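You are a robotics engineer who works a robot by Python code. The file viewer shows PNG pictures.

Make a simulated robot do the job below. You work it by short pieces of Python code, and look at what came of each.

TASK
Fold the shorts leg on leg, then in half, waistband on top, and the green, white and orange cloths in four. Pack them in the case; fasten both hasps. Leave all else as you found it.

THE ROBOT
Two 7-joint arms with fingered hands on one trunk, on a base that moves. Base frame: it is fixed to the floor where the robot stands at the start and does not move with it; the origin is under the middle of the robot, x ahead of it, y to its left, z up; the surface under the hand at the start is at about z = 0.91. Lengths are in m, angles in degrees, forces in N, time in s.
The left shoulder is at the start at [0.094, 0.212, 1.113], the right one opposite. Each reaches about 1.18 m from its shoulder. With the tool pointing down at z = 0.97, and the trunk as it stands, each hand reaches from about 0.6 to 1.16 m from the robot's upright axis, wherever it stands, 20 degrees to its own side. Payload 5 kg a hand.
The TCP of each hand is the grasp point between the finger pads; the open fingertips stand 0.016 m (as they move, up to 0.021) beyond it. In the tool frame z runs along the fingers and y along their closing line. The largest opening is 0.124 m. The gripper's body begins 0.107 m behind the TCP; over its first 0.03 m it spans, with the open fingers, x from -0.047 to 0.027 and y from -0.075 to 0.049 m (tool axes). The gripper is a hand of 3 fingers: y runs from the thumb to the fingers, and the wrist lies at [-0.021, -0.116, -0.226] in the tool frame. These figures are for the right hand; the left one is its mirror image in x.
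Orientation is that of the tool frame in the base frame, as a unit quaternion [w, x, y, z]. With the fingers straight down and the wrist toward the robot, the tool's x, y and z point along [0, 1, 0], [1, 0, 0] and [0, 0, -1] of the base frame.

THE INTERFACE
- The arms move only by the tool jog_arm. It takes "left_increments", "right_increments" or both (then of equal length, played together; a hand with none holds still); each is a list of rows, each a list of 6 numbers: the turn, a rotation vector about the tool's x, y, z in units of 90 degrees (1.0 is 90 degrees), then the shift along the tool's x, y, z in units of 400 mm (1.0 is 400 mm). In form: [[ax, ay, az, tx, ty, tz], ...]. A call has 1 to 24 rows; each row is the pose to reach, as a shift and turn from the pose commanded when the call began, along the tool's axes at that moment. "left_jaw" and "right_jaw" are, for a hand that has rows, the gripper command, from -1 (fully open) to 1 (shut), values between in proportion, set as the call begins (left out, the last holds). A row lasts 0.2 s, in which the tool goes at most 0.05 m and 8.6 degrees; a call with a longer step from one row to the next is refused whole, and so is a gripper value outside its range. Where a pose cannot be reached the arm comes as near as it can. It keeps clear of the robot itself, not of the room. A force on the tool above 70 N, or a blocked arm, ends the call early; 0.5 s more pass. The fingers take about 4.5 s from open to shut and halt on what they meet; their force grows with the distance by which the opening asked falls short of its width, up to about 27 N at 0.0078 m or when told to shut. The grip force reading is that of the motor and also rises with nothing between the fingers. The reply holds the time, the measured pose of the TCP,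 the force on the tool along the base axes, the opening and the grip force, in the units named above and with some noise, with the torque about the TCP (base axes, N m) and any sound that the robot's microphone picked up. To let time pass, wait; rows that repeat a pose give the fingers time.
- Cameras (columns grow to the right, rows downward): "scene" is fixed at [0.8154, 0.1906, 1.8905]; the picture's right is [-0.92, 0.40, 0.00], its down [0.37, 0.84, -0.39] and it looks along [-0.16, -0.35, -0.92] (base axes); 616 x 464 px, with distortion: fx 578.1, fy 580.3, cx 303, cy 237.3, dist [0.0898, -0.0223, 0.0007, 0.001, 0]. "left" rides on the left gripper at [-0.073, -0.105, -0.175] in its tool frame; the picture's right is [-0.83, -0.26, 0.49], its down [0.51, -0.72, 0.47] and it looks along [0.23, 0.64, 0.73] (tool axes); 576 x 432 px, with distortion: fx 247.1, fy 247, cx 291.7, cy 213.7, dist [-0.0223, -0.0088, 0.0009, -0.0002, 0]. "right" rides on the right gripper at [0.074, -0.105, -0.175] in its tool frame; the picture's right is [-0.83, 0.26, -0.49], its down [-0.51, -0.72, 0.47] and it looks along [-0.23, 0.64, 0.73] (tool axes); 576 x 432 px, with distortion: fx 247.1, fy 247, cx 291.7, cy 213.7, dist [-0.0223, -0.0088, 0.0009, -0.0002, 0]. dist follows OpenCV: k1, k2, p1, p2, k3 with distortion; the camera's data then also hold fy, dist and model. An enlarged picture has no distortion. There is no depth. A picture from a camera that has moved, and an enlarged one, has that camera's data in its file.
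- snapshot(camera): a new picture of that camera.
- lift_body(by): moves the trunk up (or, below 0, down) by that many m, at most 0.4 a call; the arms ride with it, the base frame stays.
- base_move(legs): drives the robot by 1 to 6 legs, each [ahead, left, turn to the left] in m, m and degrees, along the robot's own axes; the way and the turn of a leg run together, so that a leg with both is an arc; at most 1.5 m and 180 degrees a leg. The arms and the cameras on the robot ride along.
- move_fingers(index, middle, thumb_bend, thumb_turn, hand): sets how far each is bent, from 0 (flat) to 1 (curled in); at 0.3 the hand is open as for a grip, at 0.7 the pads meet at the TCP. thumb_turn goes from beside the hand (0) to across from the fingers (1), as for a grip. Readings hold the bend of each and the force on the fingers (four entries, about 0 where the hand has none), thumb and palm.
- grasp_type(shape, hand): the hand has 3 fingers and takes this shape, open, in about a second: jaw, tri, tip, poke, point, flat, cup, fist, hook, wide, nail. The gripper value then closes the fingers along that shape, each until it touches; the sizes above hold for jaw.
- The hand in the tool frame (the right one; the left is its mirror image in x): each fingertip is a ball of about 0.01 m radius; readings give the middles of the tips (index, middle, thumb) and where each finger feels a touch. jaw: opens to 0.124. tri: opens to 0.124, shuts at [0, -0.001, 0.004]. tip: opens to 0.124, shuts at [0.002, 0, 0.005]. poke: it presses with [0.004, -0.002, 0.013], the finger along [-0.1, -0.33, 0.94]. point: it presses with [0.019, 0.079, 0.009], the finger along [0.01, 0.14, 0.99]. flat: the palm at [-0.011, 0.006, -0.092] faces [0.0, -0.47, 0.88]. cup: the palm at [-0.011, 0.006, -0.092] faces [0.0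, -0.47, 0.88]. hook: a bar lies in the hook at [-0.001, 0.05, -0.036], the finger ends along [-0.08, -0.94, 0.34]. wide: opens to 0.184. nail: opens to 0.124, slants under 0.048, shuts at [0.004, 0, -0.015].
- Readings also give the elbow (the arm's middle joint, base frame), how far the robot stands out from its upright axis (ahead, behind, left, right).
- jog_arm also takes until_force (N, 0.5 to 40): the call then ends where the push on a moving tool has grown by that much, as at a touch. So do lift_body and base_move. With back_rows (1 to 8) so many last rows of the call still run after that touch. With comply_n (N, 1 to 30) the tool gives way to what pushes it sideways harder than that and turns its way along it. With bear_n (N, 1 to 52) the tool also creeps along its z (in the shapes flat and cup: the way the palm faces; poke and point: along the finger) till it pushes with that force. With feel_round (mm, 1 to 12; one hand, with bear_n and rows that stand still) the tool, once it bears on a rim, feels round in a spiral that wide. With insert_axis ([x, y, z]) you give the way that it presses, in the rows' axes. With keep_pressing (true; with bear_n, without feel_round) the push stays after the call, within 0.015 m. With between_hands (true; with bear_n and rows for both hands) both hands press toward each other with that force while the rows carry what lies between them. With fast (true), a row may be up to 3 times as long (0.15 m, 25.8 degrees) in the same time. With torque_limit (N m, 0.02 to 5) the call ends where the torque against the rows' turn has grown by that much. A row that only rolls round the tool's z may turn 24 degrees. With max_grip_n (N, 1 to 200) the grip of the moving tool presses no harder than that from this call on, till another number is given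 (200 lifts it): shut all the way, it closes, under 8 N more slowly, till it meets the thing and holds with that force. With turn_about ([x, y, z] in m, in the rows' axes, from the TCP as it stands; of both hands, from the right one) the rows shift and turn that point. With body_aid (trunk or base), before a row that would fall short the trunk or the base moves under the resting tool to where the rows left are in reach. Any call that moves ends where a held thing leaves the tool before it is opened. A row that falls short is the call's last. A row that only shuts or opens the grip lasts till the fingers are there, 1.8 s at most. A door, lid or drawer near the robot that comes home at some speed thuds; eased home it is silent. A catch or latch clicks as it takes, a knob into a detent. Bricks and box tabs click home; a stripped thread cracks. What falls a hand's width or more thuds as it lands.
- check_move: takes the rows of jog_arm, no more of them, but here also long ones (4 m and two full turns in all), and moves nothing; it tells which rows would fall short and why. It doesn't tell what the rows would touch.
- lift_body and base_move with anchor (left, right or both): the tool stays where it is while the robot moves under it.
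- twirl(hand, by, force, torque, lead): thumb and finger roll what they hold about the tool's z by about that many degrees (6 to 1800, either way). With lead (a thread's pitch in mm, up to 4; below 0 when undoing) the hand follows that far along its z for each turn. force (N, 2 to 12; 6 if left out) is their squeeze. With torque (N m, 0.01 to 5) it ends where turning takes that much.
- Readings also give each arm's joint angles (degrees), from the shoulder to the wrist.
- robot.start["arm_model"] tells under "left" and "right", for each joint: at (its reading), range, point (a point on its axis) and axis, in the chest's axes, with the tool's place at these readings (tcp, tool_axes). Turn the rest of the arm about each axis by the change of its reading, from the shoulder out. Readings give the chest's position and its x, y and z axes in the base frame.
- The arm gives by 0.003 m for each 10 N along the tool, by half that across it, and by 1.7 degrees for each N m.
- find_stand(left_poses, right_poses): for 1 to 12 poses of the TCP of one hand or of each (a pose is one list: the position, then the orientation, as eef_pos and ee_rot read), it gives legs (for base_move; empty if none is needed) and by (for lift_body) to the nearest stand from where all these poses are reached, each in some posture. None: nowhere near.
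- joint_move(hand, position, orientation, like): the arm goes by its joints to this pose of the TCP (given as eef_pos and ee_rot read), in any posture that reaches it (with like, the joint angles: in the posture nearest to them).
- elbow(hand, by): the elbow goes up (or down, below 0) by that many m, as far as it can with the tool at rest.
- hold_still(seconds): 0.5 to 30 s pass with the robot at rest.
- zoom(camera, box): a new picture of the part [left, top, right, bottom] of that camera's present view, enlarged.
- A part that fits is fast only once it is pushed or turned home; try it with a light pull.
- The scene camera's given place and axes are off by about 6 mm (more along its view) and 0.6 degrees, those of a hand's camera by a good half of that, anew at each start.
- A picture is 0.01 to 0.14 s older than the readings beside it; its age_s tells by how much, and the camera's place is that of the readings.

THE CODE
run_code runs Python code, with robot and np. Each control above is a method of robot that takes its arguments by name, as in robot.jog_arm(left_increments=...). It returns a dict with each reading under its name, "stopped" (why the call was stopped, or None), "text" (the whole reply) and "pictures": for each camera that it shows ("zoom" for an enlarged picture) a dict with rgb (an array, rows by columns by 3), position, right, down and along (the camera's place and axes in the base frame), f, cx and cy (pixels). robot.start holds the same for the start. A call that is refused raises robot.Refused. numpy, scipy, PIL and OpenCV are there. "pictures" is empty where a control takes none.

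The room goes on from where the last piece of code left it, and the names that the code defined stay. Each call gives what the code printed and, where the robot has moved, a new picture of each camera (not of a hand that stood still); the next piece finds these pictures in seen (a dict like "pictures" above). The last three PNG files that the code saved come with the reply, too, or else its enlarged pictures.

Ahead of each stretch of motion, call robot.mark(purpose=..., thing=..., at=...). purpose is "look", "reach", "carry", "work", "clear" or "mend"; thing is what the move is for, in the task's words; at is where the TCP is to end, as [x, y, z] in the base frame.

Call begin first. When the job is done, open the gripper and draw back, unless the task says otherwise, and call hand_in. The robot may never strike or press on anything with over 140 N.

Request:
begin()

```text
The code runs in /workdir/runs/start0.
clock: 0.0
left_eef_pos: [0.8025, 0.2113, 1.0597]
left_ee_rot: [0.001, 0.708, 0.706, 0.0]
left_ft_force: [0.0, 0.0, 0.0]
left_torque: [0.0, 0.0, 0.0]
left_opening: 0.1239
left_finger_force: 0.0
left_shape: jaw
left_bend: [0.3, 0.3, 0.3, 0.97]
left_finger forces: [0.1, 0.1, 0.1, 0.0, 0.0, 0.0]
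left_fingertips: [[-0.0089, 0.0711, 0.0035], [0.0163, 0.0708, 0.0054], [-0.0003, -0.0716, 0.0024]]
left_joint angles: [111.4, 44.4, -49.7, 105.0, 57.6, -98.0, 45.6]
left_elbow: [0.4501, 0.527, 1.052]
right_eef_pos: [0.6482, -0.3913, 1.0856]
right_ee_rot: [0.003, 0.708, 0.706, -0.003]
right_ft_force: [0.0, 0.0, 0.0]
right_torque: [0.0, 0.0, 0.0]
right_opening: 0.1236
right_finger_force: 0.0
right_shape: jaw
right_bend: [0.3, 0.3, 0.3, 0.97]
right_finger forces: [0.0, 0.0, 0.1, 0.0, 0.0, 0.0]
right_fingertips: [[0.0091, 0.0716, 0.0042], [-0.0163, 0.0716, 0.0054], [0.0001, -0.0719, 0.0023]]
right_joint angles: [29.8, 118.1, 15.3, 120.4, 94.0, -54.6, 43.1]
right_elbow: [0.1489, -0.629, 1.3431]
trunk travel left (down, up): [-0.303, 0.261]
robot x, y, heading: [0.0015, 0.0042, -0.1]
stands out: [0.9, 0.29, 0.62, 0.73]
chest position: [0.0775, 0.0001, 1.1244]
chest axes: [[0.8207, 0.0, -0.5713], [0.0, 1.0, 0.0], [0.5713, 0.0, 0.8207]]
at 0 s; pictures: scene, right, left
```

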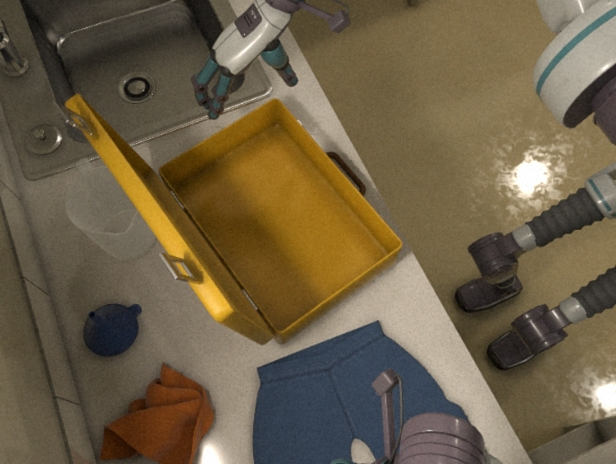

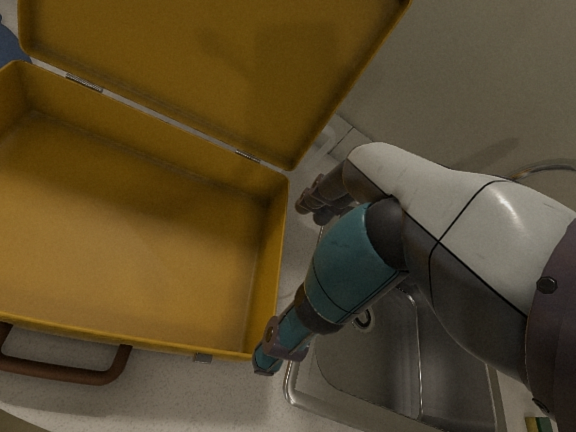

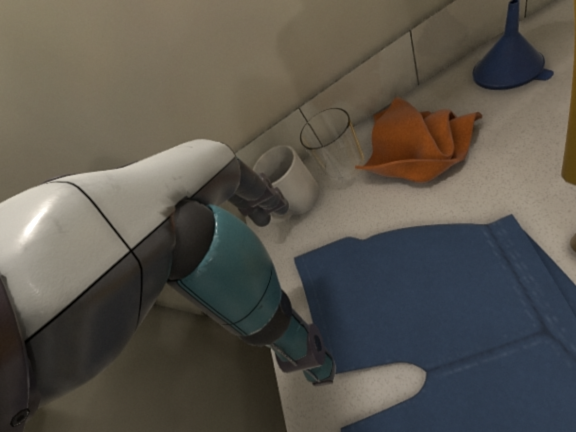

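```python
print(robot.start.keys())
for k,v in robot.start['pictures'].items():
    print(k,{a:(b if a!='rgb' else b.shape) for a,b in v.items()})
print(robot.start['arm_model'])
print([m for m in dir(robot) if not m.startswith('_')])
from PIL import Image
for k in ['scene','left','right']:
    Image.fromarray(robot.start['pictures'][k]['rgb']).resize((1232,928) if k=='scene' else (1152,864),Image.LANCZOS).save(f'{k}_big.png')
```

```text
dict_keys(['stopped', 'text', 'clock', 'left_eef_pos', 'left_ee_rot', 'left_ft_force', 'left_torque', 'left_opening', 'left_finger_force', 'left_shape', 'left_bend', 'left_finger forces', 'left_fingertips', 'left_joint angles', 'left_elbow', 'right_eef_pos', 'right_ee_rot', 'right_ft_force', 'right_torque', 'right_opening', 'right_finger_force', 'right_shape', 'right_bend', 'right_finger forces', 'right_fingertips', 'right_joint angles', 'right_elbow', 'trunk travel left (down, up)', 'robot x, y, heading', 'stands out', 'chest position', 'chest axes', 'pictures', 'arm_model'])
scene {'position': array([0.8154, 0.1906, 1.8905]), 'right': array([-0.9154,  0.4026,  0.    ]), 'down': array([ 0.3713,  0.8441, -0.3869]), 'along': array([-0.1558, -0.3541, -0.9221]), 'f': 578.1, 'cx': 303.0, 'cy': 237.3, 'fy': 580.3, 'dist': array([ 0.0898, -0.0223,  0.0007,  0.001 ,  0.    ]), 'model': 'radial', 'age_s': 0.031, 'rgb': (464, 616, 3)}
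right {'position': array([ 0.5427, -0.3157,  1.2583]), 'right': array([ 0.2589, -0.8268,  0.4996]), 'down': array([-0.7242, -0.5083, -0.466 ]), 'along': array([ 0.6392, -0.2411, -0.7303]), 'f': 247.1, 'cx': 291.7, 'cy': 213.7, 'fy': 247.0, 'dist': array([-0.0223, -0.0088,  0.0009, -0.0002,  0.    ]), 'model': 'radial', 'age_s': 0.039, 'rgb': (432, 576, 3)}
left {'position': array([0.6967, 0.1376, 1.2358]), 'right': array([-0.2647, -0.8303, -0.4903]), 'down': array([-0.7193,  0.5087, -0.4731]), 'along': array([ 0.6424,  0.2274, -0.732 ]), 'f': 247.1, 'cx': 291.7, 'cy': 213.7, 'fy': 247.0, 'dist': array([-0.0223, -0.0088,  0.0009, -0.0002,  0.    ]), 'model': 'radial', 'age_s': 0.026, 'rgb': (432, 576, 3)}
{'left': {'at': [111.4, 44.41, -49.7, 105.03, 57.62, -98.02, 45.58], 'range': [[-66.0, 170.0], [-23.0, 147.0], [-147.0, 147.0], [2.0, 144.0], [-164.0, 164.0], [-115.0, 115.0], [-172.0, 172.0]], 'point': [[0.02, 0.1279, 0.0], [0.02, 0.2117, 0.0], [0.1154, 0.3122, 0.0374], [0.3475, 0.5269, 0.1533], [0.3843, 0.4461, 0.269], [0.4081, 0.2336, 0.4799], [0.4604, 0.2334, 0.4628]], 'axis': [[0.0, -1.0, 0.0], [-0.3649, 0.0, 0.931], [-0.6651, -0.6998, -0.2607], [0.6997, -0.4621, -0.5449], [-0.0794, 0.7076, -0.7021], [-0.2249, -0.6989, -0.6789], [-0.9506, 0.0043, 0.3105]], 'slides': [False, False, False, False, False, False, False], 'tcp': [0.632, 0.2113, 0.3612], 'tool_axes': [[0.0045, 1.0, 0.0], [0.82, -0.0037, 0.5723], [0.5723, -0.0026, -0.82]]}, 'right': {'at': [29.84, 118.14, 15.29, 120.37, 94.02, -54.6, 43.12], 'range': [[-66.0, 170.0], [-23.0, 147.0], [-147.0, 147.0], [2.0, 144.0], [-164.0, 164.0], [-115.0, 115.0], [-172.0, 172.0]], 'point': [[0.02, -0.128, 0.0], [0.02, -0.2117, 0.0], [-0.0137, -0.3383, 0.0587], [-0.0664, -0.6291, 0.2202], [0.0441, -0.5761, 0.2991], [0.2666,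 -0.41, 0.4136], [0.3188, -0.4105, 0.3964]], 'axis': [[0.0, -1.0, 0.0], [-0.8674, 0.0, -0.4976], [-0.2346, -0.8818, 0.409], [-0.6519, 0.4549, 0.6067], [0.7407, 0.5531, 0.3813], [0.2075, -0.7282, 0.6532], [0.9499, -0.0095, -0.3123]], 'slides': [False, False, False, False, False, False, False], 'tcp': [0.4905, -0.3911, 0.2944], 'tool_axes': [[0.0083, 1.0, -0.0054], [0.8212, -0.0038, 0.5707], [0.5707, -0.0091, -0.8211]]}}
['Refused', 'start']
at 0 s; pictures: scene_big.png, left_big.png, right_big.png
```

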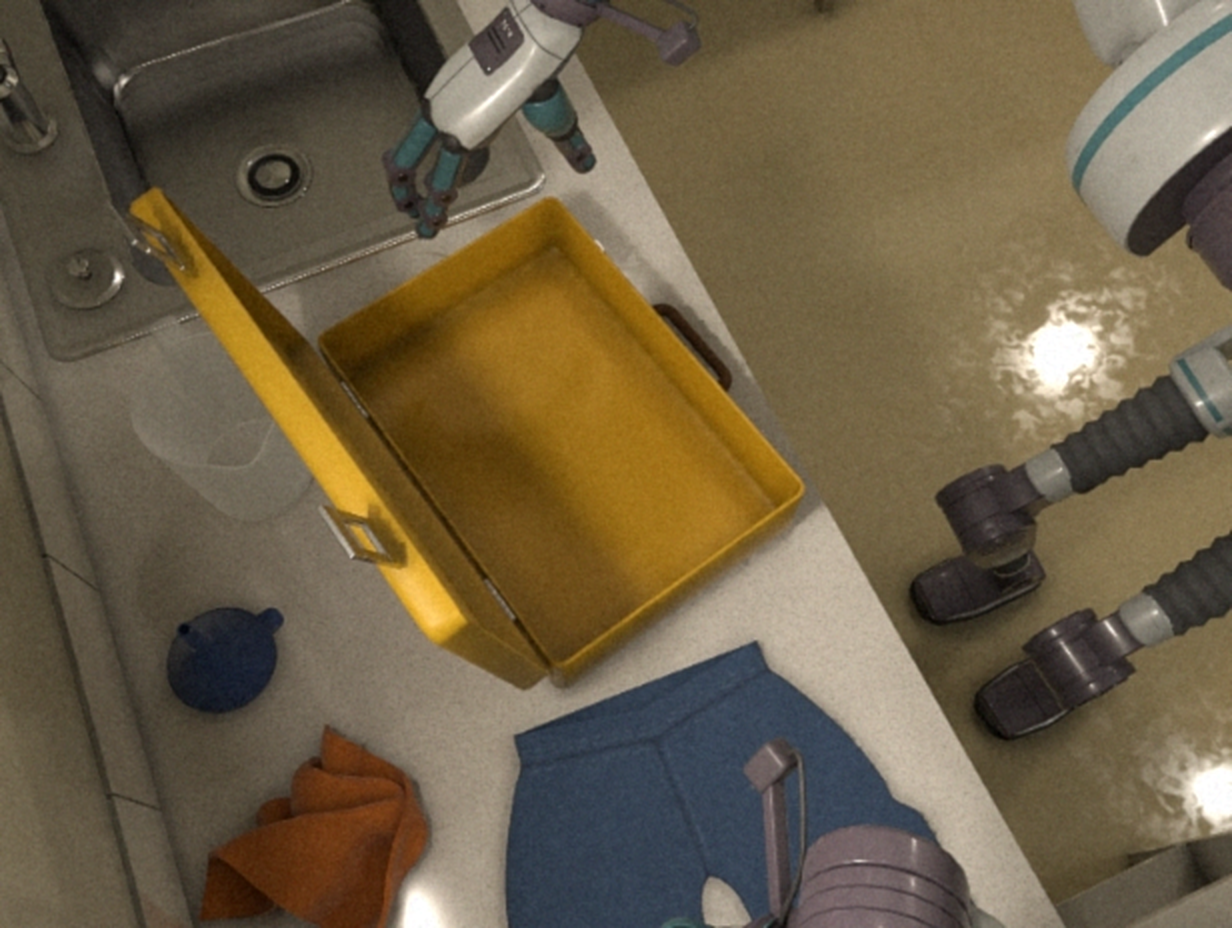

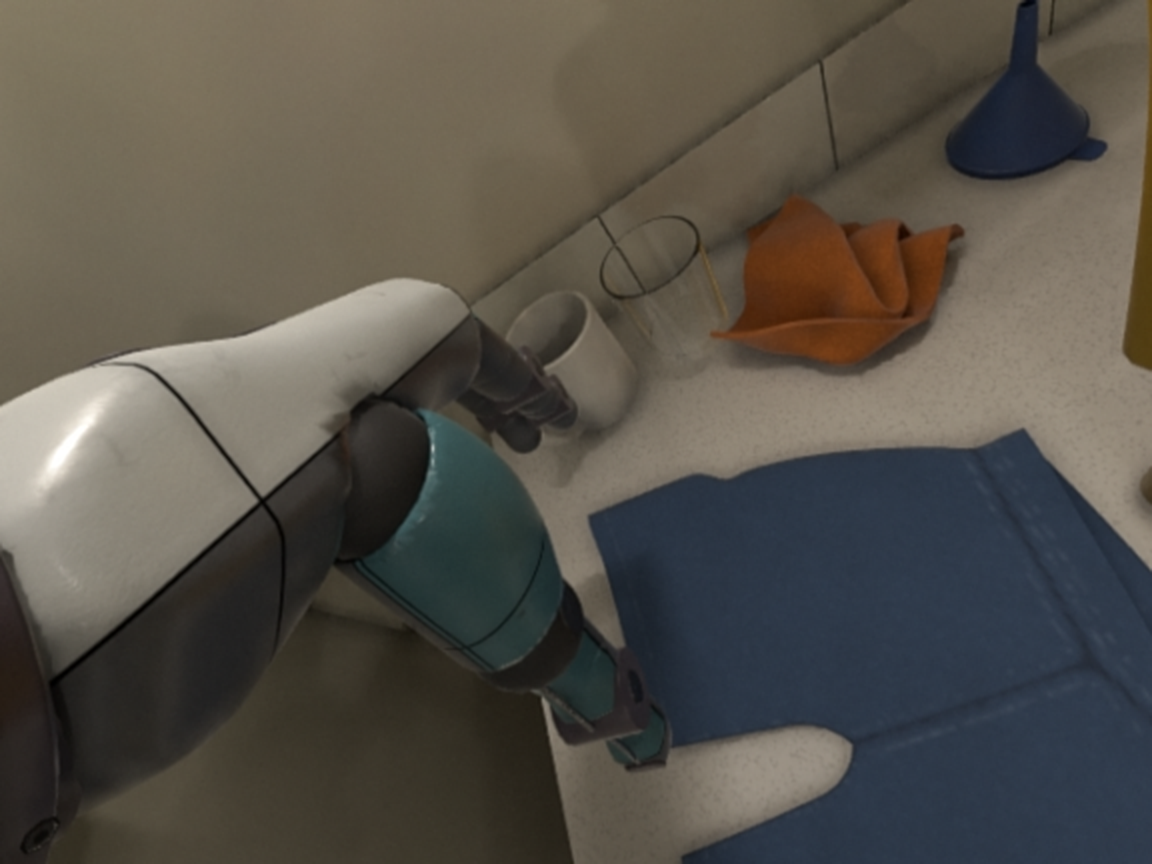

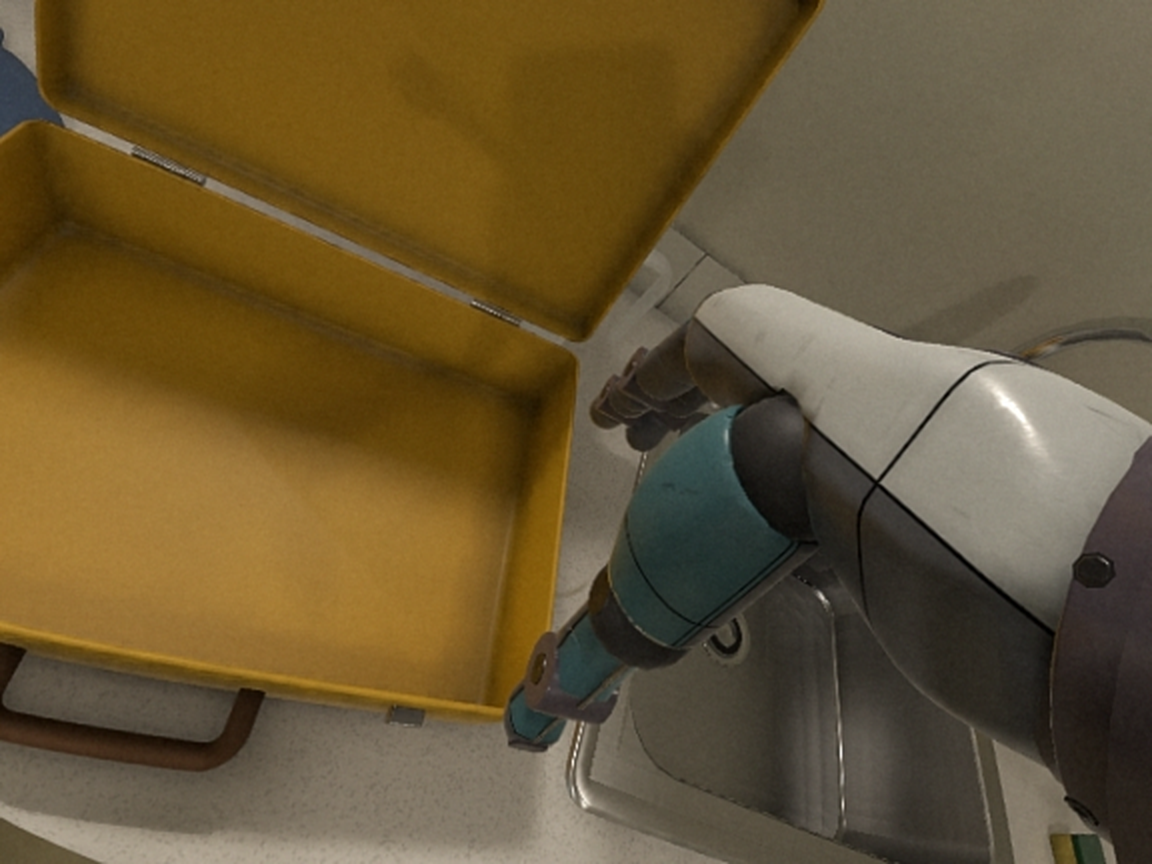

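```python
import cv2, numpy as np
from PIL import Image, ImageDraw
from scipy.spatial.transform import Rotation as Rot, Slerp
np.set_printoptions(precision=4,suppress=True,linewidth=150)
def camK(p):
    K=np.array([[p['f'],0,p['cx']],[0,p.get('fy',p['f']),p['cy']],[0,0,1.]])
    d=np.array(p['dist'],float) if p.get('dist') is not None else np.zeros(5)
    R=np.array([p['right'],p['down'],p['along']],float)
    return K,d,R,np.array(p['position'],float)
def ray(p,u,v):
    K,d,R,c=camK(p)
    n=cv2.undistortPoints(np.array([[[u,v]]],float),K,d)[0,0]
    r=R.T@np.array([n[0],n[1],1.]); return c,r/np.linalg.norm(r)
def hit(p,u,v,z=0.91):
    c,r=ray(p,u,v); return c+r*(z-c[2])/r[2]
def proj(p,P):
    K,d,R,c=camK(p); P=np.atleast_2d(np.array(P,float))
    q=(P-c)@R.T
    x=q[:,0]/q[:,2]; y=q[:,1]/q[:,2]; r2=x*x+y*y
    k=1+d[0]*r2+d[1]*r2*r2
    xd=x*k+2*d[2]*x*y+d[3]*(r2+2*x*x); yd=y*k+d[2]*(r2+2*y*y)+2*d[3]*x*y
    uv=np.stack([K[0,0]*xd+K[0,2],K[1,1]*yd+K[1,2]],1)
    uv[(q[:,2]<=0.01)|(r2>3.2)]=-1e4
    return uv
def tri(obs):
    A=np.zeros((3,3));b=np.zeros(3);rs=[]
    for p,u,v in obs:
        c,r=ray(p,u,v);M=np.eye(3)-np.outer(r,r);A+=M;b+=M@c;rs.append((c,M))
    X=np.linalg.solve(A,b); return X,[float(np.linalg.norm(M@(X-c))) for c,M in rs]
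def ortho(p,xr,yr,z=0.91,s=1000,grid=0.05,name=None,gain=1.0,marks=()):
    # up = +x, left = +y
    H=int((xr[1]-xr[0])*s);W=int((yr[1]-yr[0])*s)
    X=xr[1]-(np.arange(H)+.5)/s;Y=yr[1]-(np.arange(W)+.5)/s
    XX,YY=np.meshgrid(X,Y,indexing='ij')
    uv=proj(p,np.stack([XX.ravel(),YY.ravel(),np.full(XX.size,z)],1)).astype(np.float32)
    im=cv2.remap(np.ascontiguousarray(p['rgb']),uv[:,0].reshape(H,W),uv[:,1].reshape(H,W),cv2.INTER_CUBIC)
    im=np.clip(im*float(gain),0,255).astype(np.uint8)
    I=Image.fromarray(im);D=ImageDraw.Draw(I,'RGBA')
    if grid:
        for x in np.arange(np.ceil(xr[0]/grid-1e-6)*grid,xr[1],grid):
            r=(xr[1]-x)*s;D.line([(0,r),(W,r)],fill=(255,255,255,60));D.text((2,r-11),f'{x:.2f}',fill=(255,255,0,255))
        for y in np.arange(np.ceil(yr[0]/grid-1e-6)*grid,yr[1],grid):
            c=(yr[1]-y)*s;D.line([(c,0),(c,H)],fill=(255,255,255,60));D.text((c+2,2),f'{y:.2f}',fill=(255,255,0,255))
    for m in marks:
        r=(xr[1]-m[0])*s;c=(yr[1]-m[1])*s;D.ellipse([c-3,r-3,c+3,r+3],outline=(255,0,0,255))
    if name:I.save(name)
    return I
P0=robot.start['pictures']
ortho(P0['scene'],(0.35,1.35),(-0.7,0.6),s=900,name='o1.png',gain=1.2)
ortho(P0['left'],(0.35,1.35),(-0.3,0.9),s=900,name='o2.png',gain=1.4)
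ortho(P0['right'],(0.35,1.35),(-1.2,0.1),s=900,name='o3.png',gain=1.4)
```

```text
at 0 s; pictures: o1.png, o2.png, o3.png
```

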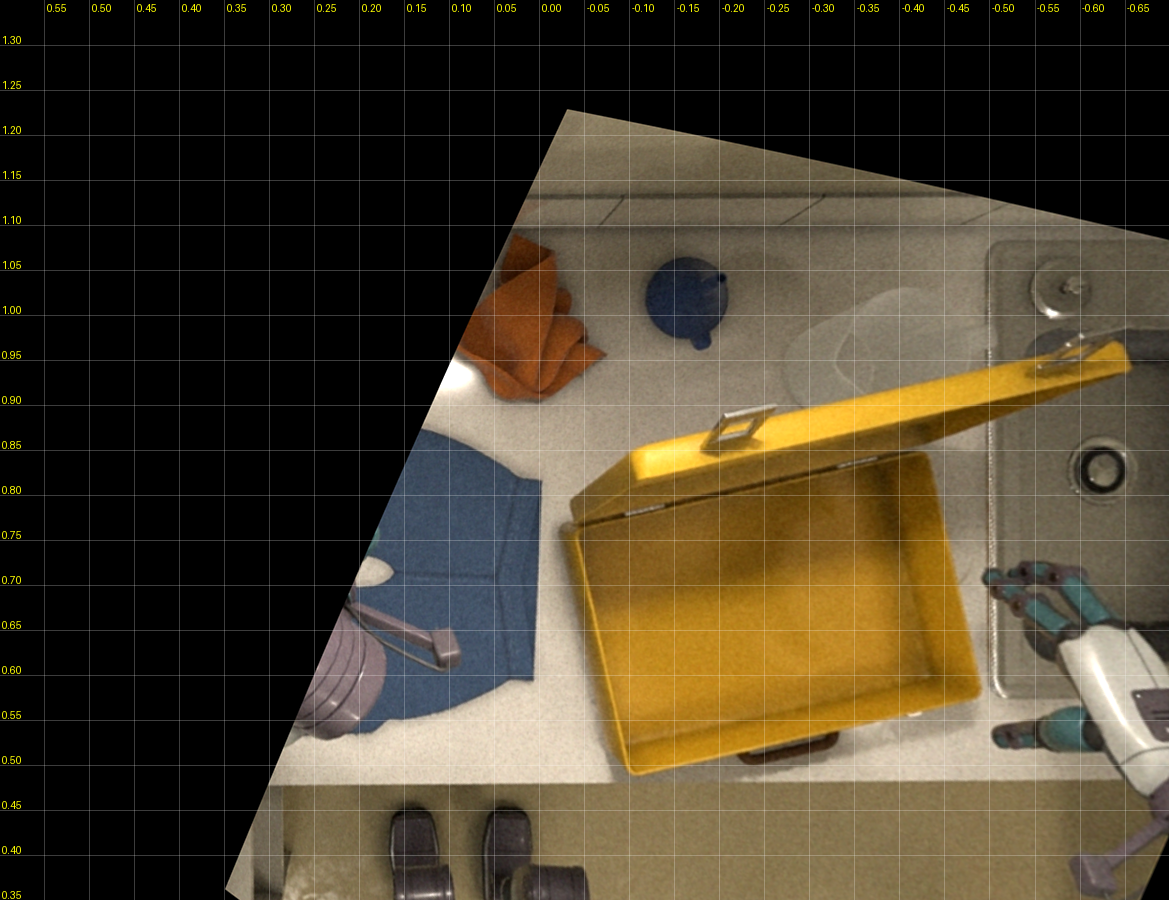

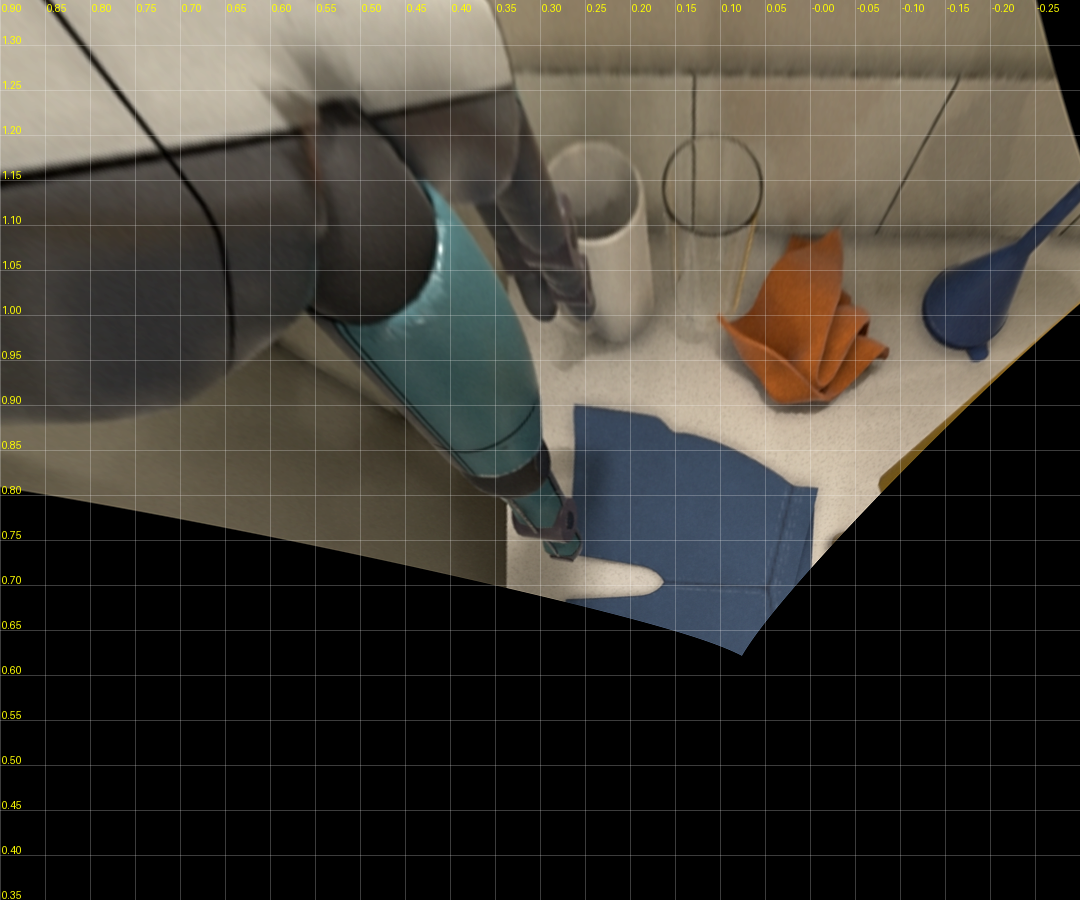

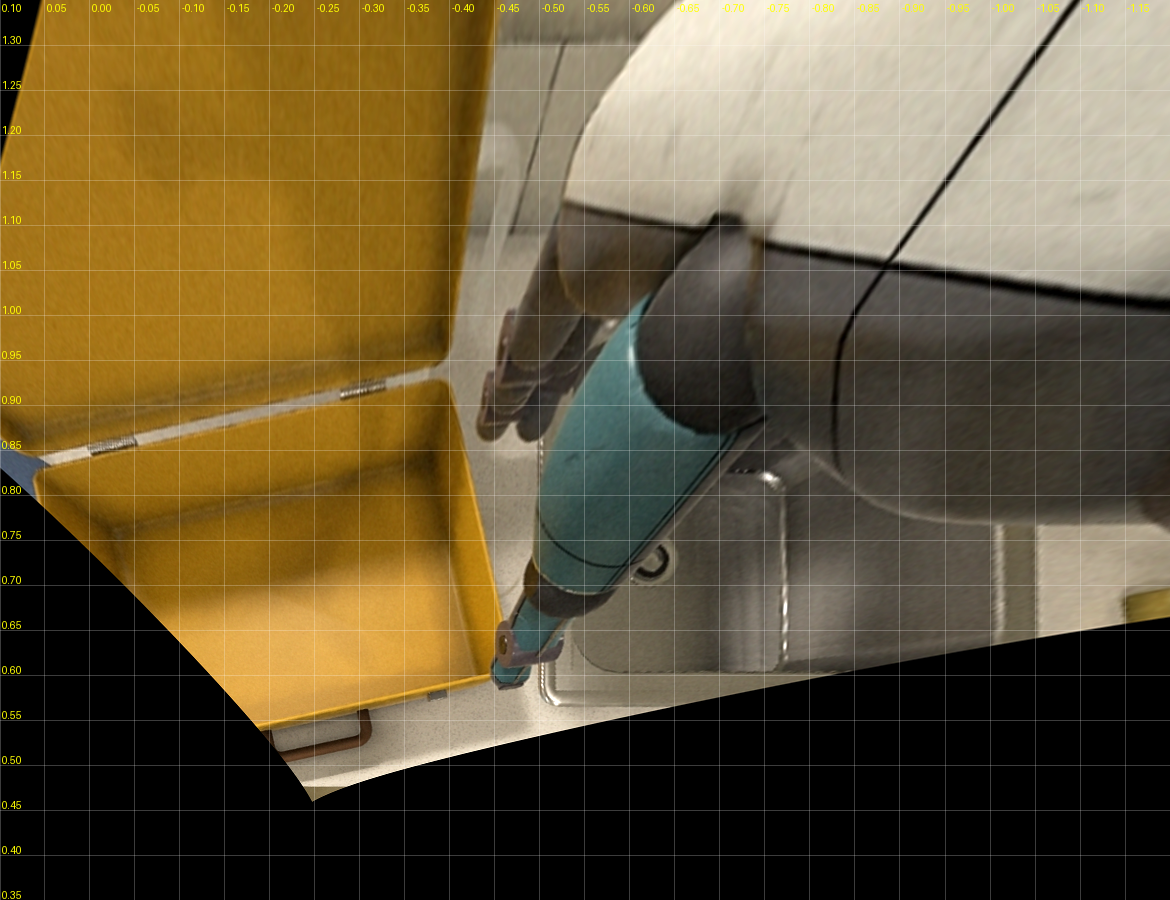

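```python
z1=robot.zoom(camera='scene',box=[476,350,616,464])
z2=robot.zoom(camera='right',box=[456,330,576,432])
z3=robot.zoom(camera='left',box=[0,216,300,432])
for i,z in enumerate([z1,z2,z3]):
    p=z['pictures']['zoom']; print({a:(b if a!='rgb' else b.shape) for a,b in p.items()})
    Image.fromarray(np.clip(p['rgb']*1.6,0,255).astype(np.uint8)).save(f'z{i}.png')
```

```text
{'position': array([0.8154, 0.1906, 1.8905]), 'right': array([-0.9154,  0.4026,  0.    ]), 'down': array([ 0.3713,  0.8441, -0.3869]), 'along': array([-0.1558, -0.3541, -0.9221]), 'f': 2385.4, 'cx': -669.7, 'cy': -450.7, 'age_s': 0.031, 'rgb': (462, 616, 3)}
{'position': array([ 0.5427, -0.3157,  1.2583]), 'right': array([ 0.2589, -0.8268,  0.4996]), 'down': array([-0.7242, -0.5083, -0.466 ]), 'along': array([ 0.6392, -0.2411, -0.7303]), 'f': 820.0, 'cx': -530.7, 'cy': -393.1, 'age_s': 0.039, 'rgb': (435, 576, 3)}
{'position': array([0.6967, 0.1376, 1.2358]), 'right': array([-0.2647, -0.8303, -0.4903]), 'down': array([-0.7193,  0.5087, -0.4731]), 'along': array([ 0.6424,  0.2274, -0.732 ]), 'f': 410.7, 'cx': 561.7, 'cy': 6.1, 'age_s': 0.026, 'rgb': (435, 576, 3)}
at 0 s; pictures: z0.png, z1.png, z2.png
```

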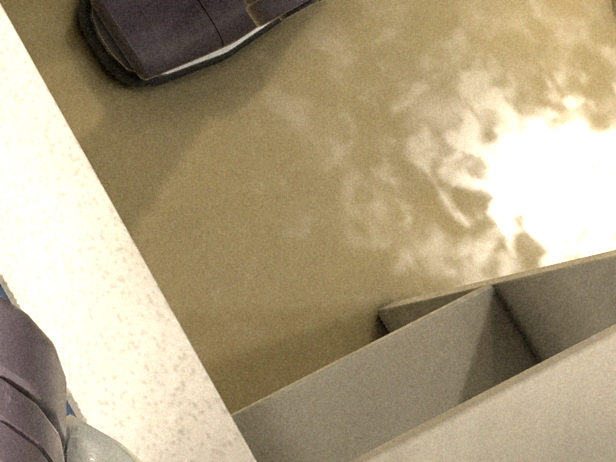

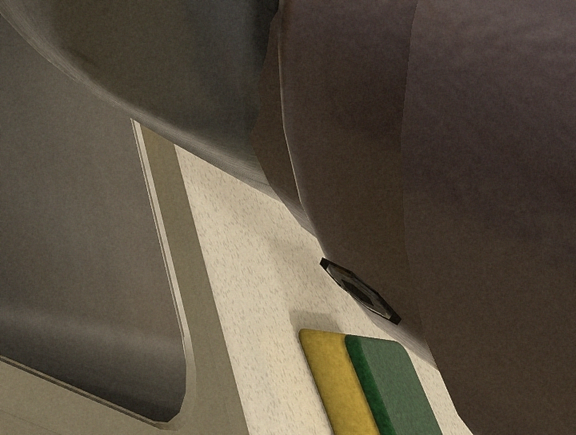

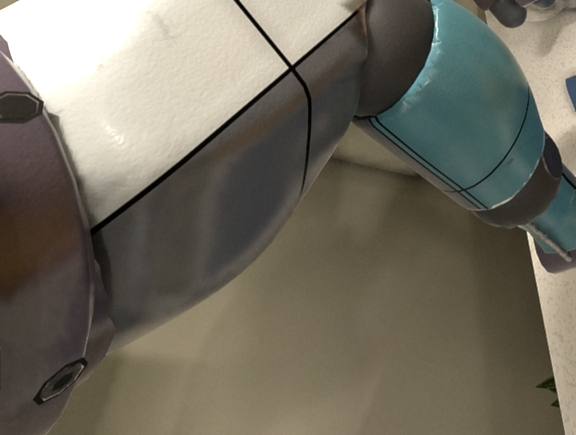

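```python
import time
S=dict(robot.start)
def upd(r):
    for k,v in r.items():
        if k!='pictures': S[k]=v
    return r
def q2R(q): return Rot.from_quat([q[1],q[2],q[3],q[0]]).as_matrix()
def R2q(R):
    q=Rot.from_matrix(R).as_quat(); return [q[3],q[0],q[1],q[2]]
def pose(h): return np.array(S[h+'_eef_pos'],float),q2R(S[h+'_ee_rot'])
RD=np.array([[0,1,0],[1,0,0],[0,0,-1.]]).T
def ori(yaw=0,pitch=0,roll=0):
    # yaw about base z; pitch>0 swings the fingers forward (along tool y) and up; roll about the tool's y
    return Rot.from_euler('z',yaw,degrees=True).as_matrix()@Rot.from_euler('y',-pitch,degrees=True).as_matrix()@Rot.from_euler('x',roll,degrees=True).as_matrix()@RD
def torows(p0,R0,poses):
    return [list(np.r_[Rot.from_matrix(R0.T@R).as_rotvec()/(np.pi/2),R0.T@(p-p0)/0.4].astype(float)) for p,R in poses]
def dense(wps,smooth=0.0):
    # wps: list of (p,R); returns dense polyline with rounded corners
    P=[];Q=[]
    for (a,Ra),(b,Rb) in zip(wps[:-1],wps[1:]):
        ang=np.degrees(Rot.from_matrix(Ra.T@Rb).magnitude())
        n=max(2,int(max(np.linalg.norm(b-a)/0.002,ang/0.35)))
        t=np.arange(n)/n
        P+=list(a+(b-a)*t[:,None]);Q+=list(Slerp([0,1],Rot.from_matrix([Ra,Rb]))(t).as_quat())
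    P.append(wps[-1][0]);Q.append(Rot.from_matrix(wps[-1][1]).as_quat())
    P=np.array(P);Q=np.array(Q)
    for i in range(1,len(Q)):
        if Q[i]@Q[i-1]<0:Q[i]*=-1
    if smooth>0 and len(wps)>2:
        w=int(smooth/0.002);P2=P.copy();Q2=Q.copy()
        for i in range(len(P)):
            k=min(w,i,len(P)-1-i);P2[i]=P[i-k:i+k+1].mean(0);Q2[i]=Q[i-k:i+k+1].mean(0)
        P,Q=P2,Q2/np.linalg.norm(Q2,axis=1,keepdims=True)
    return P,Q
def plan(starts,wps,step=0.04,astep=7.5,smooth=0.03,n=None,ease=True):
    D={}
    for h in wps:
        P,Q=dense([starts[h]]+[(np.array(p,float),R) for p,R in wps[h]],smooth)
        r=Rot.from_quat(Q);da=np.degrees((r[:-1].inv()*r[1:]).magnitude())
        c=np.r_[0,np.cumsum(np.maximum(np.linalg.norm(np.diff(P,axis=0),axis=1)/step,da/astep)+1e-9)]
        D[h]=(P,Q,c)
    L=max(D[h][2][-1] for h in D)
    if n is None: n=max(1,int(np.ceil(L+(1 if ease and L>2 else 0))))
    w=np.ones(n)
    if ease and n>3: w[0]=w[-1]=0.5
    s=np.cumsum(w)/w.sum()
    out={}
    for h,(P,Q,c) in D.items():
        t=s*c[-1]
        pp=np.stack([np.interp(t,c,P[:,k]) for k in range(3)],1);qq=np.stack([np.interp(t,c,Q[:,k]) for k in range(4)],1)
        out[h]=[(a,Rot.from_quat(b).as_matrix()) for a,b in zip(pp,qq)]
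    return out
def brief(r=None):
    print('t',S['clock'],'stopped:',S.get('stopped'))
    for h in ['left','right']:
        p,R=pose(h)
        print(' ',h,p,'y',R[:,1].round(2),'z',R[:,2].round(2),'F',S[h+'_ft_force'],'open',S[h+'_opening'],'grip',S[h+'_finger_force'],'ff',S[h+'_finger forces'],'j',S[h+'_joint angles'])
    if r is not None:
        known=('left_','right_','clock','trunk travel','robot x','stands out','chest ')
        for l in r['text'].split('\n'):
            if not l.startswith(known): print('  |',l)
def check(left=None,right=None,**kw):
    wps={h:w for h,w in (('left',left),('right',right)) if w}
    st={h:pose(h) for h in wps};pl=plan(st,wps,**kw)
    n=len(next(iter(pl.values())));idx=np.unique(np.round(np.linspace(0,n-1,min(n,24))).astype(int))
    r=robot.check_move(**{h+'_increments':torows(*st[h],[pl[h][i] for i in idx]) for h in pl})
    print('rows',n,r['text']);return r
def go(left=None,right=None,lj=None,rj=None,step=0.04,astep=7.5,smooth=0.03,n=None,ease=True,starts=None,show=True,**kw):
    wps={h:w for h,w in (('left',left),('right',right)) if w}
    st={h:pose(h) for h in wps}
    if starts: st.update(starts)
    pl=plan(st,wps,step,astep,smooth,n,ease)
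    N=len(next(iter(pl.values())));k=int(np.ceil(N/24));per=int(np.ceil(N/k));i=0
    while i<N:
        a={h+'_increments':torows(*st[h],pl[h][i:i+per]) for h in pl}
        if lj is not None and i==0:a['left_jaw']=lj
        if rj is not None and i==0:a['right_jaw']=rj
        r=upd(robot.jog_arm(**a,**kw))
        i+=per
        if r['stopped']:break
        st={h:pl[h][min(i,N)-1] for h in pl}
    if show:brief(r)
    return r
print(hit(P0['scene'],412,3,0),hit(P0['scene'],565,427,0),hit(P0['scene'],565,427,0.3))
check(left=[([0.62,0.25,1.25],ori(75,10))],right=[([0.55,-0.45,1.28],ori(-80,10))])
```

```text
[-0.3485 -1.3225  0.    ] [0.0166 0.3577 0.    ] [0.1434 0.3312 0.3   ]
rows 12 left hand would fall short: row 9, 10, 11, 12 (row 9: joint 1, 6 at its end (1 is at the shoulder); short by 0.005 m and 1.0 degrees; another posture of the arm reaches the last pose; with body_aid the robot looks for a place from which the rows are in reach)
left fingertips at the last pose, as now bent (base frame): [[0.647, 0.316, 1.258], [0.623, 0.323, 1.257], [0.602, 0.182, 1.235]]
right fingertips at the last pose, as now bent (base frame): [[0.571, -0.518, 1.289], [0.547, -0.523, 1.288], [0.538, -0.38, 1.266]]
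at 0 s; pictures: scene
```

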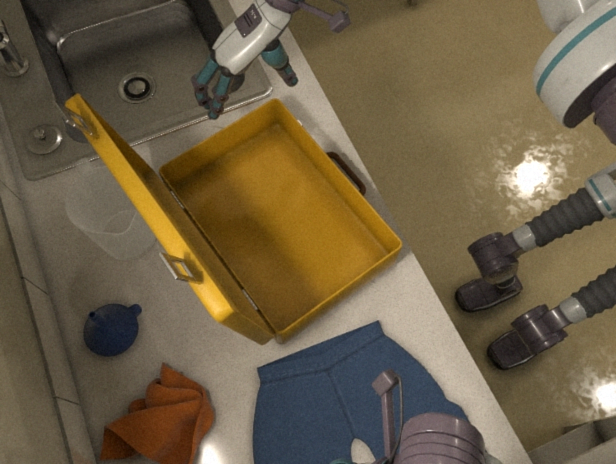

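```python
AM=robot.start['arm_model']
def fk(h,q,chest=None):
    m=AM[h];T=np.eye(4);pts=[]
    for i in range(7):
        p=np.array(m['point'][i]);a=np.array(m['axis'][i]);a=a/np.linalg.norm(a)
        pts.append(T[:3,:3]@p+T[:3,3])
        R=Rot.from_rotvec(a*np.radians(q[i]-m['at'][i])).as_matrix()
        A=np.eye(4);A[:3,:3]=R;A[:3,3]=p-R@p;T=T@A
    tcp=T[:3,:3]@np.array(m['tcp'])+T[:3,3];Rt=T[:3,:3]@np.array(m['tool_axes']).T
    cp,cR=chest if chest else (np.array(S['chest position']),np.array(S['chest axes']).T)
    return cp+cR@tcp,cR@Rt,np.array([cp+cR@p for p in pts])
for h in ['left','right']:
    print(fk(h,S[h+'_joint angles']))
def chk(**k):
    import io,contextlib
    b=io.StringIO()
    with contextlib.redirect_stdout(b): r=check(**k)
    print([l for l in b.getvalue().split('\n') if 'fingertips at' not in l and l and not l.startswith('at ')])
chk(left=[([0.72,0.38,1.2],ori(65,15))],right=[([0.55,-0.5,1.25],ori(-80,10))])
chk(left=[([0.65,0.45,1.2],ori(75,15))])
```

```text
(array([0.8028, 0.2114, 1.0598]), array([[ 0.0031,  0.9999,  0.0015],
       [ 1.    , -0.0031, -0.003 ],
       [-0.003 ,  0.0015, -0.9999]]), array([[0.0939, 0.128 , 1.113 ],
       [0.0939, 0.2118, 1.113 ],
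       [0.1936, 0.3123, 1.0892],
       [0.4503, 0.5269, 1.0517],
       [0.5467, 0.4462, 1.1256],
       [0.6868, 0.2337, 1.2851],
       [0.7199, 0.2335, 1.2412]]))
(array([ 0.6481, -0.3908,  1.0852]), array([[ 0.0029,  1.    , -0.0013],
       [ 1.    , -0.003 , -0.009 ],
       [-0.0091, -0.0014, -0.9999]]), array([[ 0.0939, -0.1279,  1.113 ],
       [ 0.0939, -0.2116,  1.113 ],
       [ 0.0998, -0.3382,  1.1803],
       [ 0.1489, -0.6292,  1.3427],
       [ 0.2847, -0.5761,  1.3443],
       [ 0.5326, -0.4099,  1.311 ],
       [ 0.5656, -0.4103,  1.2671]]))
['rows 12 every row is in reach']
['rows 12 left hand would fall short: row 10, 11, 12 (row 10: joint 1, 6 at its end (1 is at the shoulder); short by 0.008 m and 2.0 degrees; another posture of the arm reaches the last pose; with body_aid the robot looks for a place from which the rows are in reach)']
at 0 s; pictures: scene
```

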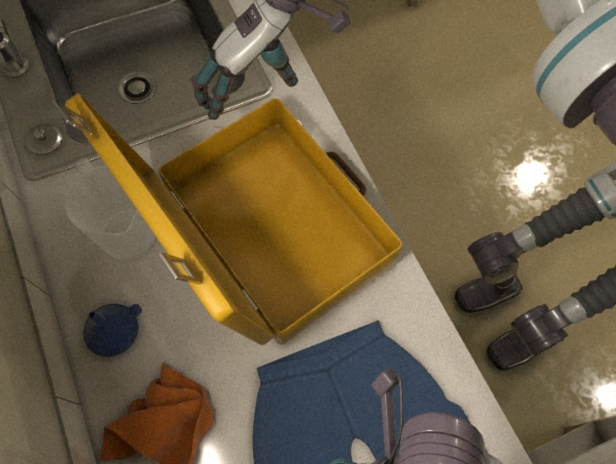

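```python
robot.mark(purpose='look',thing='green and white cloths',at=[0.55,-0.5,1.25])
r=go(left=[([0.72,0.38,1.2],ori(65,15))],right=[([0.55,-0.5,1.25],ori(-80,10))])
```

```text
t 1.6 stopped: stopped in row 6 (left hand): the arm was blocked (forearm on something outside); the commanded pose is now the measured one
  left [0.7785 0.2625 1.0997] y [0.94 0.33 0.07] z [ 0.06  0.06 -1.  ] F [0.0, 0.2, 0.2] open 0.1239 grip 0.0 ff [0.0, 0.0, 0.1, 0.1, 0.0, 0.1] j [118.8, 48.6, -55.8, 109.5, 53.1, -107.4, 62.4]
  right [ 0.6191 -0.4258  1.1365] y [ 0.9  -0.43  0.06] z [ 0.04 -0.05 -1.  ] F [0.1, -0.1, -0.1] open 0.1236 grip 0.0 ff [0.1, 0.0, 0.0, 0.1, 0.0, 0.0] j [38.6, 124.6, 11.0, 123.5, 88.5, -65.6, 68.9]
  | left joints allow a turn about the tool's z of: [220.0, -120.0]
  | right joints allow a turn about the tool's z of: [120.0, -220.0]
  | the left forearm leant on something, up to 54 N
  | hardest press of base, trunk or arm so far: 37 N
  | stops so far: 1
  | stopped in row 6 (left hand): the arm was blocked (forearm on something outside); the commanded pose is now the measured one
at 2 s; hardest press of base, trunk or arm so far: 37 N; pictures: scene, right, left
```

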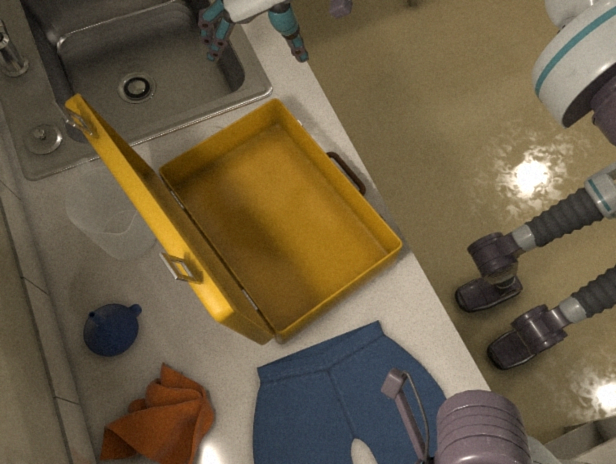

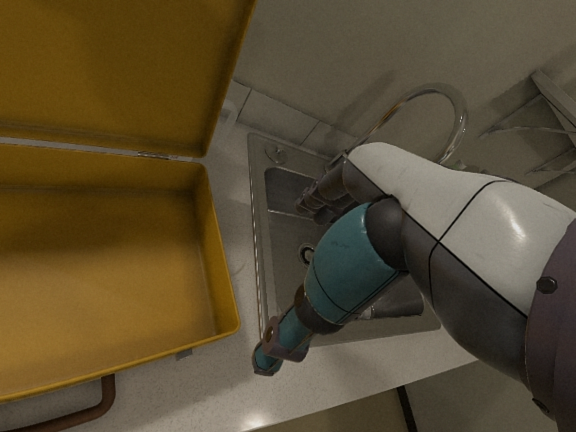

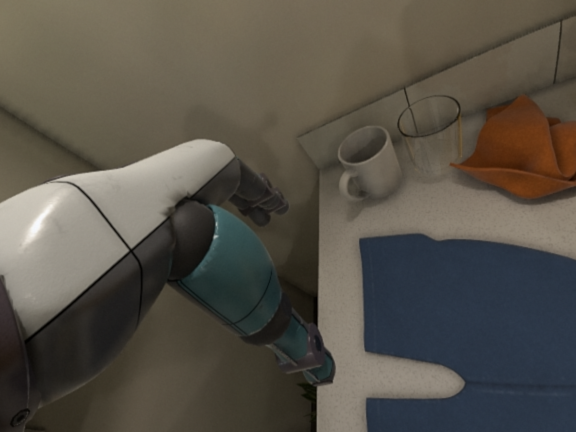

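```python
print(r['text'])
for h in ['left','right']:
    print(fk(h,S[h+'_joint angles'])[2])
z1=robot.zoom(camera='scene',box=[416,314,616,464])
Image.fromarray(np.clip(z1['pictures']['zoom']['rgb']*1.3,0,255).astype(np.uint8)).save('z0.png')
P1=dict(seen)
Image.fromarray(np.clip(P1['left']['rgb']*1.7,0,255).astype(np.uint8)).resize((1152,864),Image.LANCZOS).save('z1.png')
Image.fromarray(np.clip(P1['right']['rgb']*1.7,0,255).astype(np.uint8)).resize((1152,864),Image.LANCZOS).save('z2.png')
```

```text
clock: 1.6
left_eef_pos: [0.7785, 0.2625, 1.0997]
left_ee_rot: [0.008, 0.576, 0.817, 0.04]
left_ft_force: [0.0, 0.2, 0.2]
left_torque: [-0.03, 0.02, -0.01]
left_opening: 0.1239
left_finger_force: 0.0
left_shape: jaw
left_bend: [0.3, 0.3, 0.3, 0.97]
left_finger forces: [0.0, 0.0, 0.1, 0.1, 0.0, 0.1]
left_fingertips: [[-0.0089, 0.0711, 0.0035], [0.0152, 0.072, 0.0045], [-0.0003, -0.0716, 0.0024]]
left_joint angles: [118.8, 48.6, -55.8, 109.5, 53.1, -107.4, 62.4]
left_elbow: [0.433, 0.5509, 1.098]
right_eef_pos: [0.6191, -0.4258, 1.1365]
right_ee_rot: [0.032, 0.844, 0.535, 0.002]
right_ft_force: [0.1, -0.1, -0.1]
right_torque: [0.02, 0.01, 0.02]
right_opening: 0.1236
right_finger_force: 0.0
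right_shape: jaw
right_bend: [0.3, 0.3, 0.3, 0.97]
right_finger forces: [0.1, 0.0, 0.0, 0.1, 0.0, 0.0]
right_fingertips: [[0.0091, 0.0716, 0.0042], [-0.0163, 0.0716, 0.0054], [0.0001, -0.0719, 0.0023]]
right_joint angles: [38.6, 124.6, 11.0, 123.5, 88.5, -65.6, 68.9]
right_elbow: [0.1109, -0.6022, 1.3919]
left joints allow a turn about the tool's z of: [220.0, -120.0]
right joints allow a turn about the tool's z of: [120.0, -220.0]
the left forearm leant on something, up to 54 N
trunk travel left (down, up): [-0.302, 0.261]
robot x, y, heading: [0.0018, 0.0042, -0.1]
stands out: [0.87, 0.29, 0.64, 0.7]
chest position: [0.0787, -0.0004, 1.1244]
chest axes: [[0.8202, 0.0004, -0.5721], [-0.0002, 1.0, 0.0004], [0.5721, -0.0002, 0.8202]]
hardest press of base, trunk or arm so far: 37 N
stops so far: 1
stopped in row 6 (left hand): the arm was blocked (forearm on something outside); the commanded pose is now the measured one
[[0.0951 0.1275 1.113 ]
 [0.0951 0.2113 1.113 ]
 [0.1894 0.3191 1.103 ]
 [0.4338 0.5506 1.0973]
 [0.5234 0.4612 1.1698]
 [0.649  0.2311 1.3164]
 [0.6827 0.2447 1.275 ]]
[[ 0.0951 -0.1284  1.1129]
 [ 0.0951 -0.2121  1.1129]
 [ 0.0899 -0.3303  1.1942]
 [ 0.1125 -0.6021  1.3917]
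 [ 0.2477 -0.5477  1.3948]
 [ 0.4965 -0.3841  1.3561]
 [ 0.5281 -0.4004  1.3141]]
at 2 s; hardest press of base, trunk or arm so far: 37 N; pictures: z0.png, z1.png, z2.png
```

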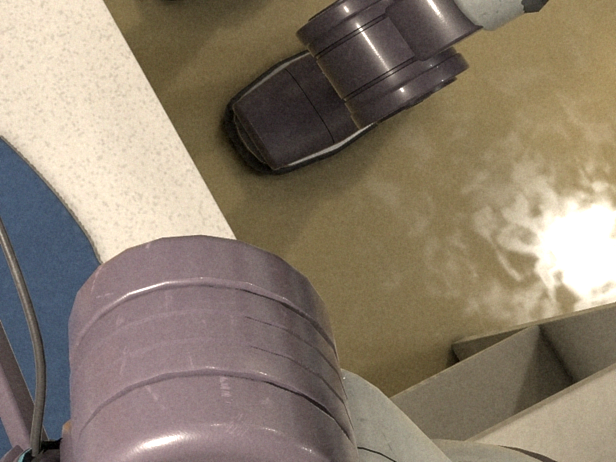

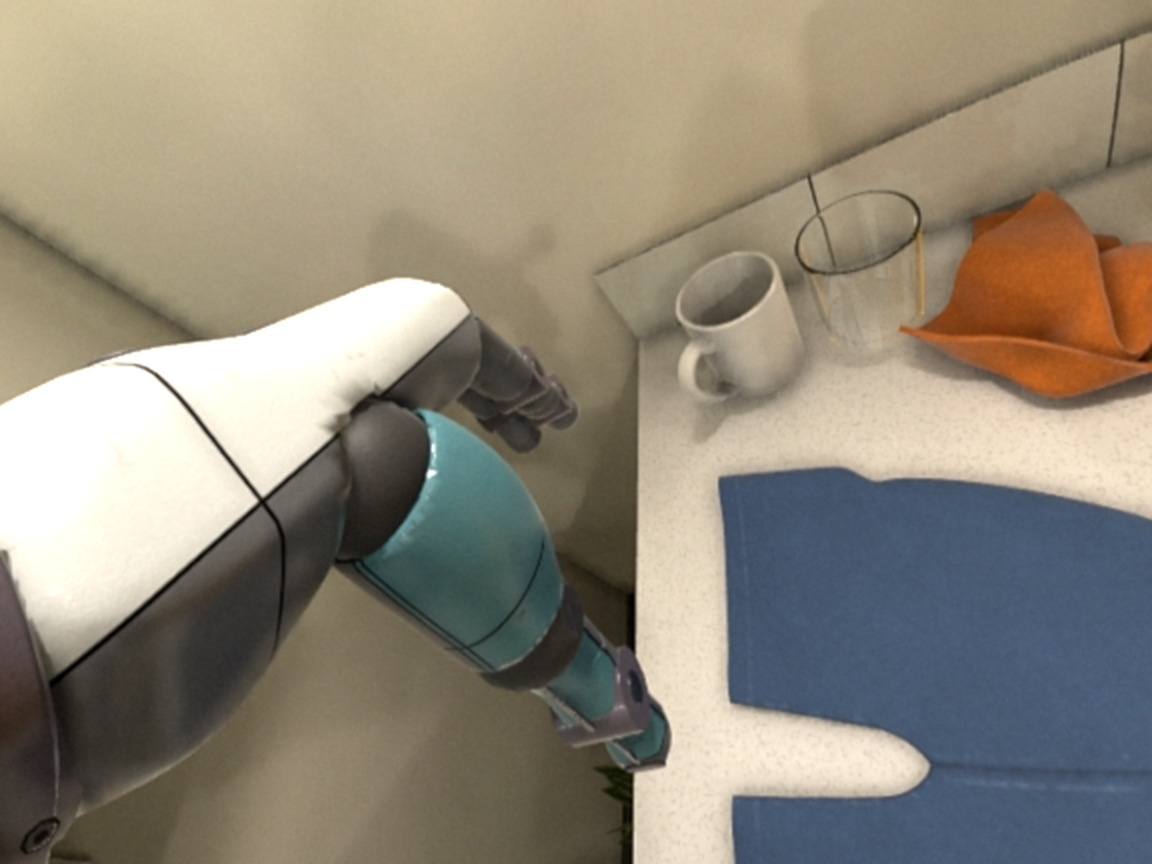

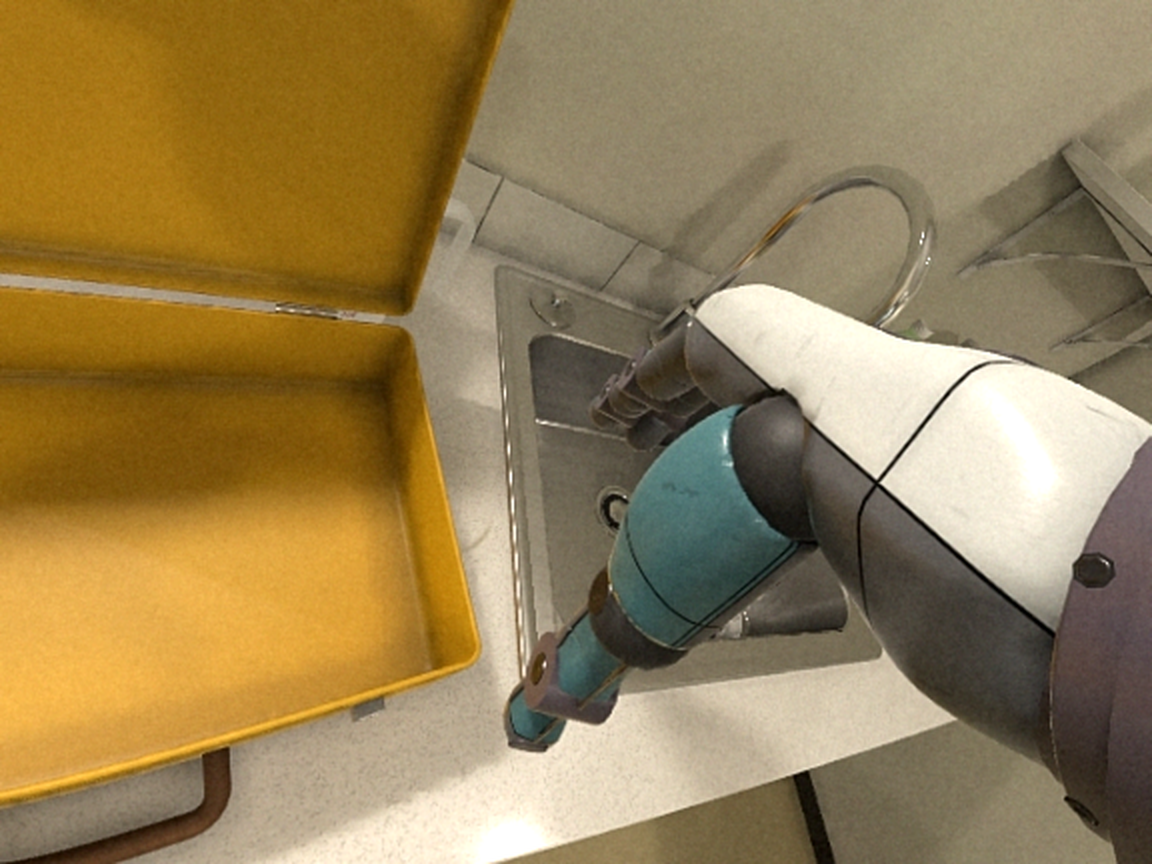

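```python
def hitx(p,u,v,x):
    c,r=ray(p,u,v);return c+r*(x-c[0])/r[0]
def hity(p,u,v,y):
    c,r=ray(p,u,v);return c+r*(y-c[1])/r[1]
for uv in [(2,107),(50,137),(98,167),(282,278),(314,297)]: print(hitx(P1['left'],*uv,1.10))
print('shelf right',[hitx(P1['right'],*uv,1.10) for uv in [(538,70),(482,135),(528,173),(541,96)]])
print('floor line',[hit(P1['right'],*uv,0) for uv in [(400,387),(412,430)]])
print('left thing',[hit(P0['scene'],*uv,z) for uv in [(588,420),(530,449),(616,430),(560,464)] for z in (0.3,0.5)])
```

```text
[1.1    0.8051 1.3762]
[1.1    0.8034 1.2837]
[1.1    0.8051 1.1767]
[1.1    0.8122 0.356 ]
[1.1    0.8146 0.036 ]
shelf right [array([ 1.1   , -1.1101,  1.4118]), array([ 1.1   , -1.2195,  1.2134]), array([ 1.1   , -1.7091,  1.218 ]), array([ 1.1   , -1.228 ,  1.3883])]
floor line [array([ 0.2859, -1.9542,  0.    ]), array([ 0.052 , -1.9534,  0.    ])]
left thing [array([0.0804, 0.3391, 0.3   ]), array([0.1728, 0.3204, 0.5   ]), array([0.2536, 0.3417, 0.3   ]), array([0.3243, 0.3227, 0.5   ]), array([0.0308, 0.3855, 0.3   ]), array([0.1294, 0.361 , 0.5   ]), array([0.2051, 0.3991, 0.3   ]), array([0.2818, 0.3729, 0.5   ])]
at 2 s; hardest press of base, trunk or arm so far: 37 N; pictures: none, as the robot has not moved
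```

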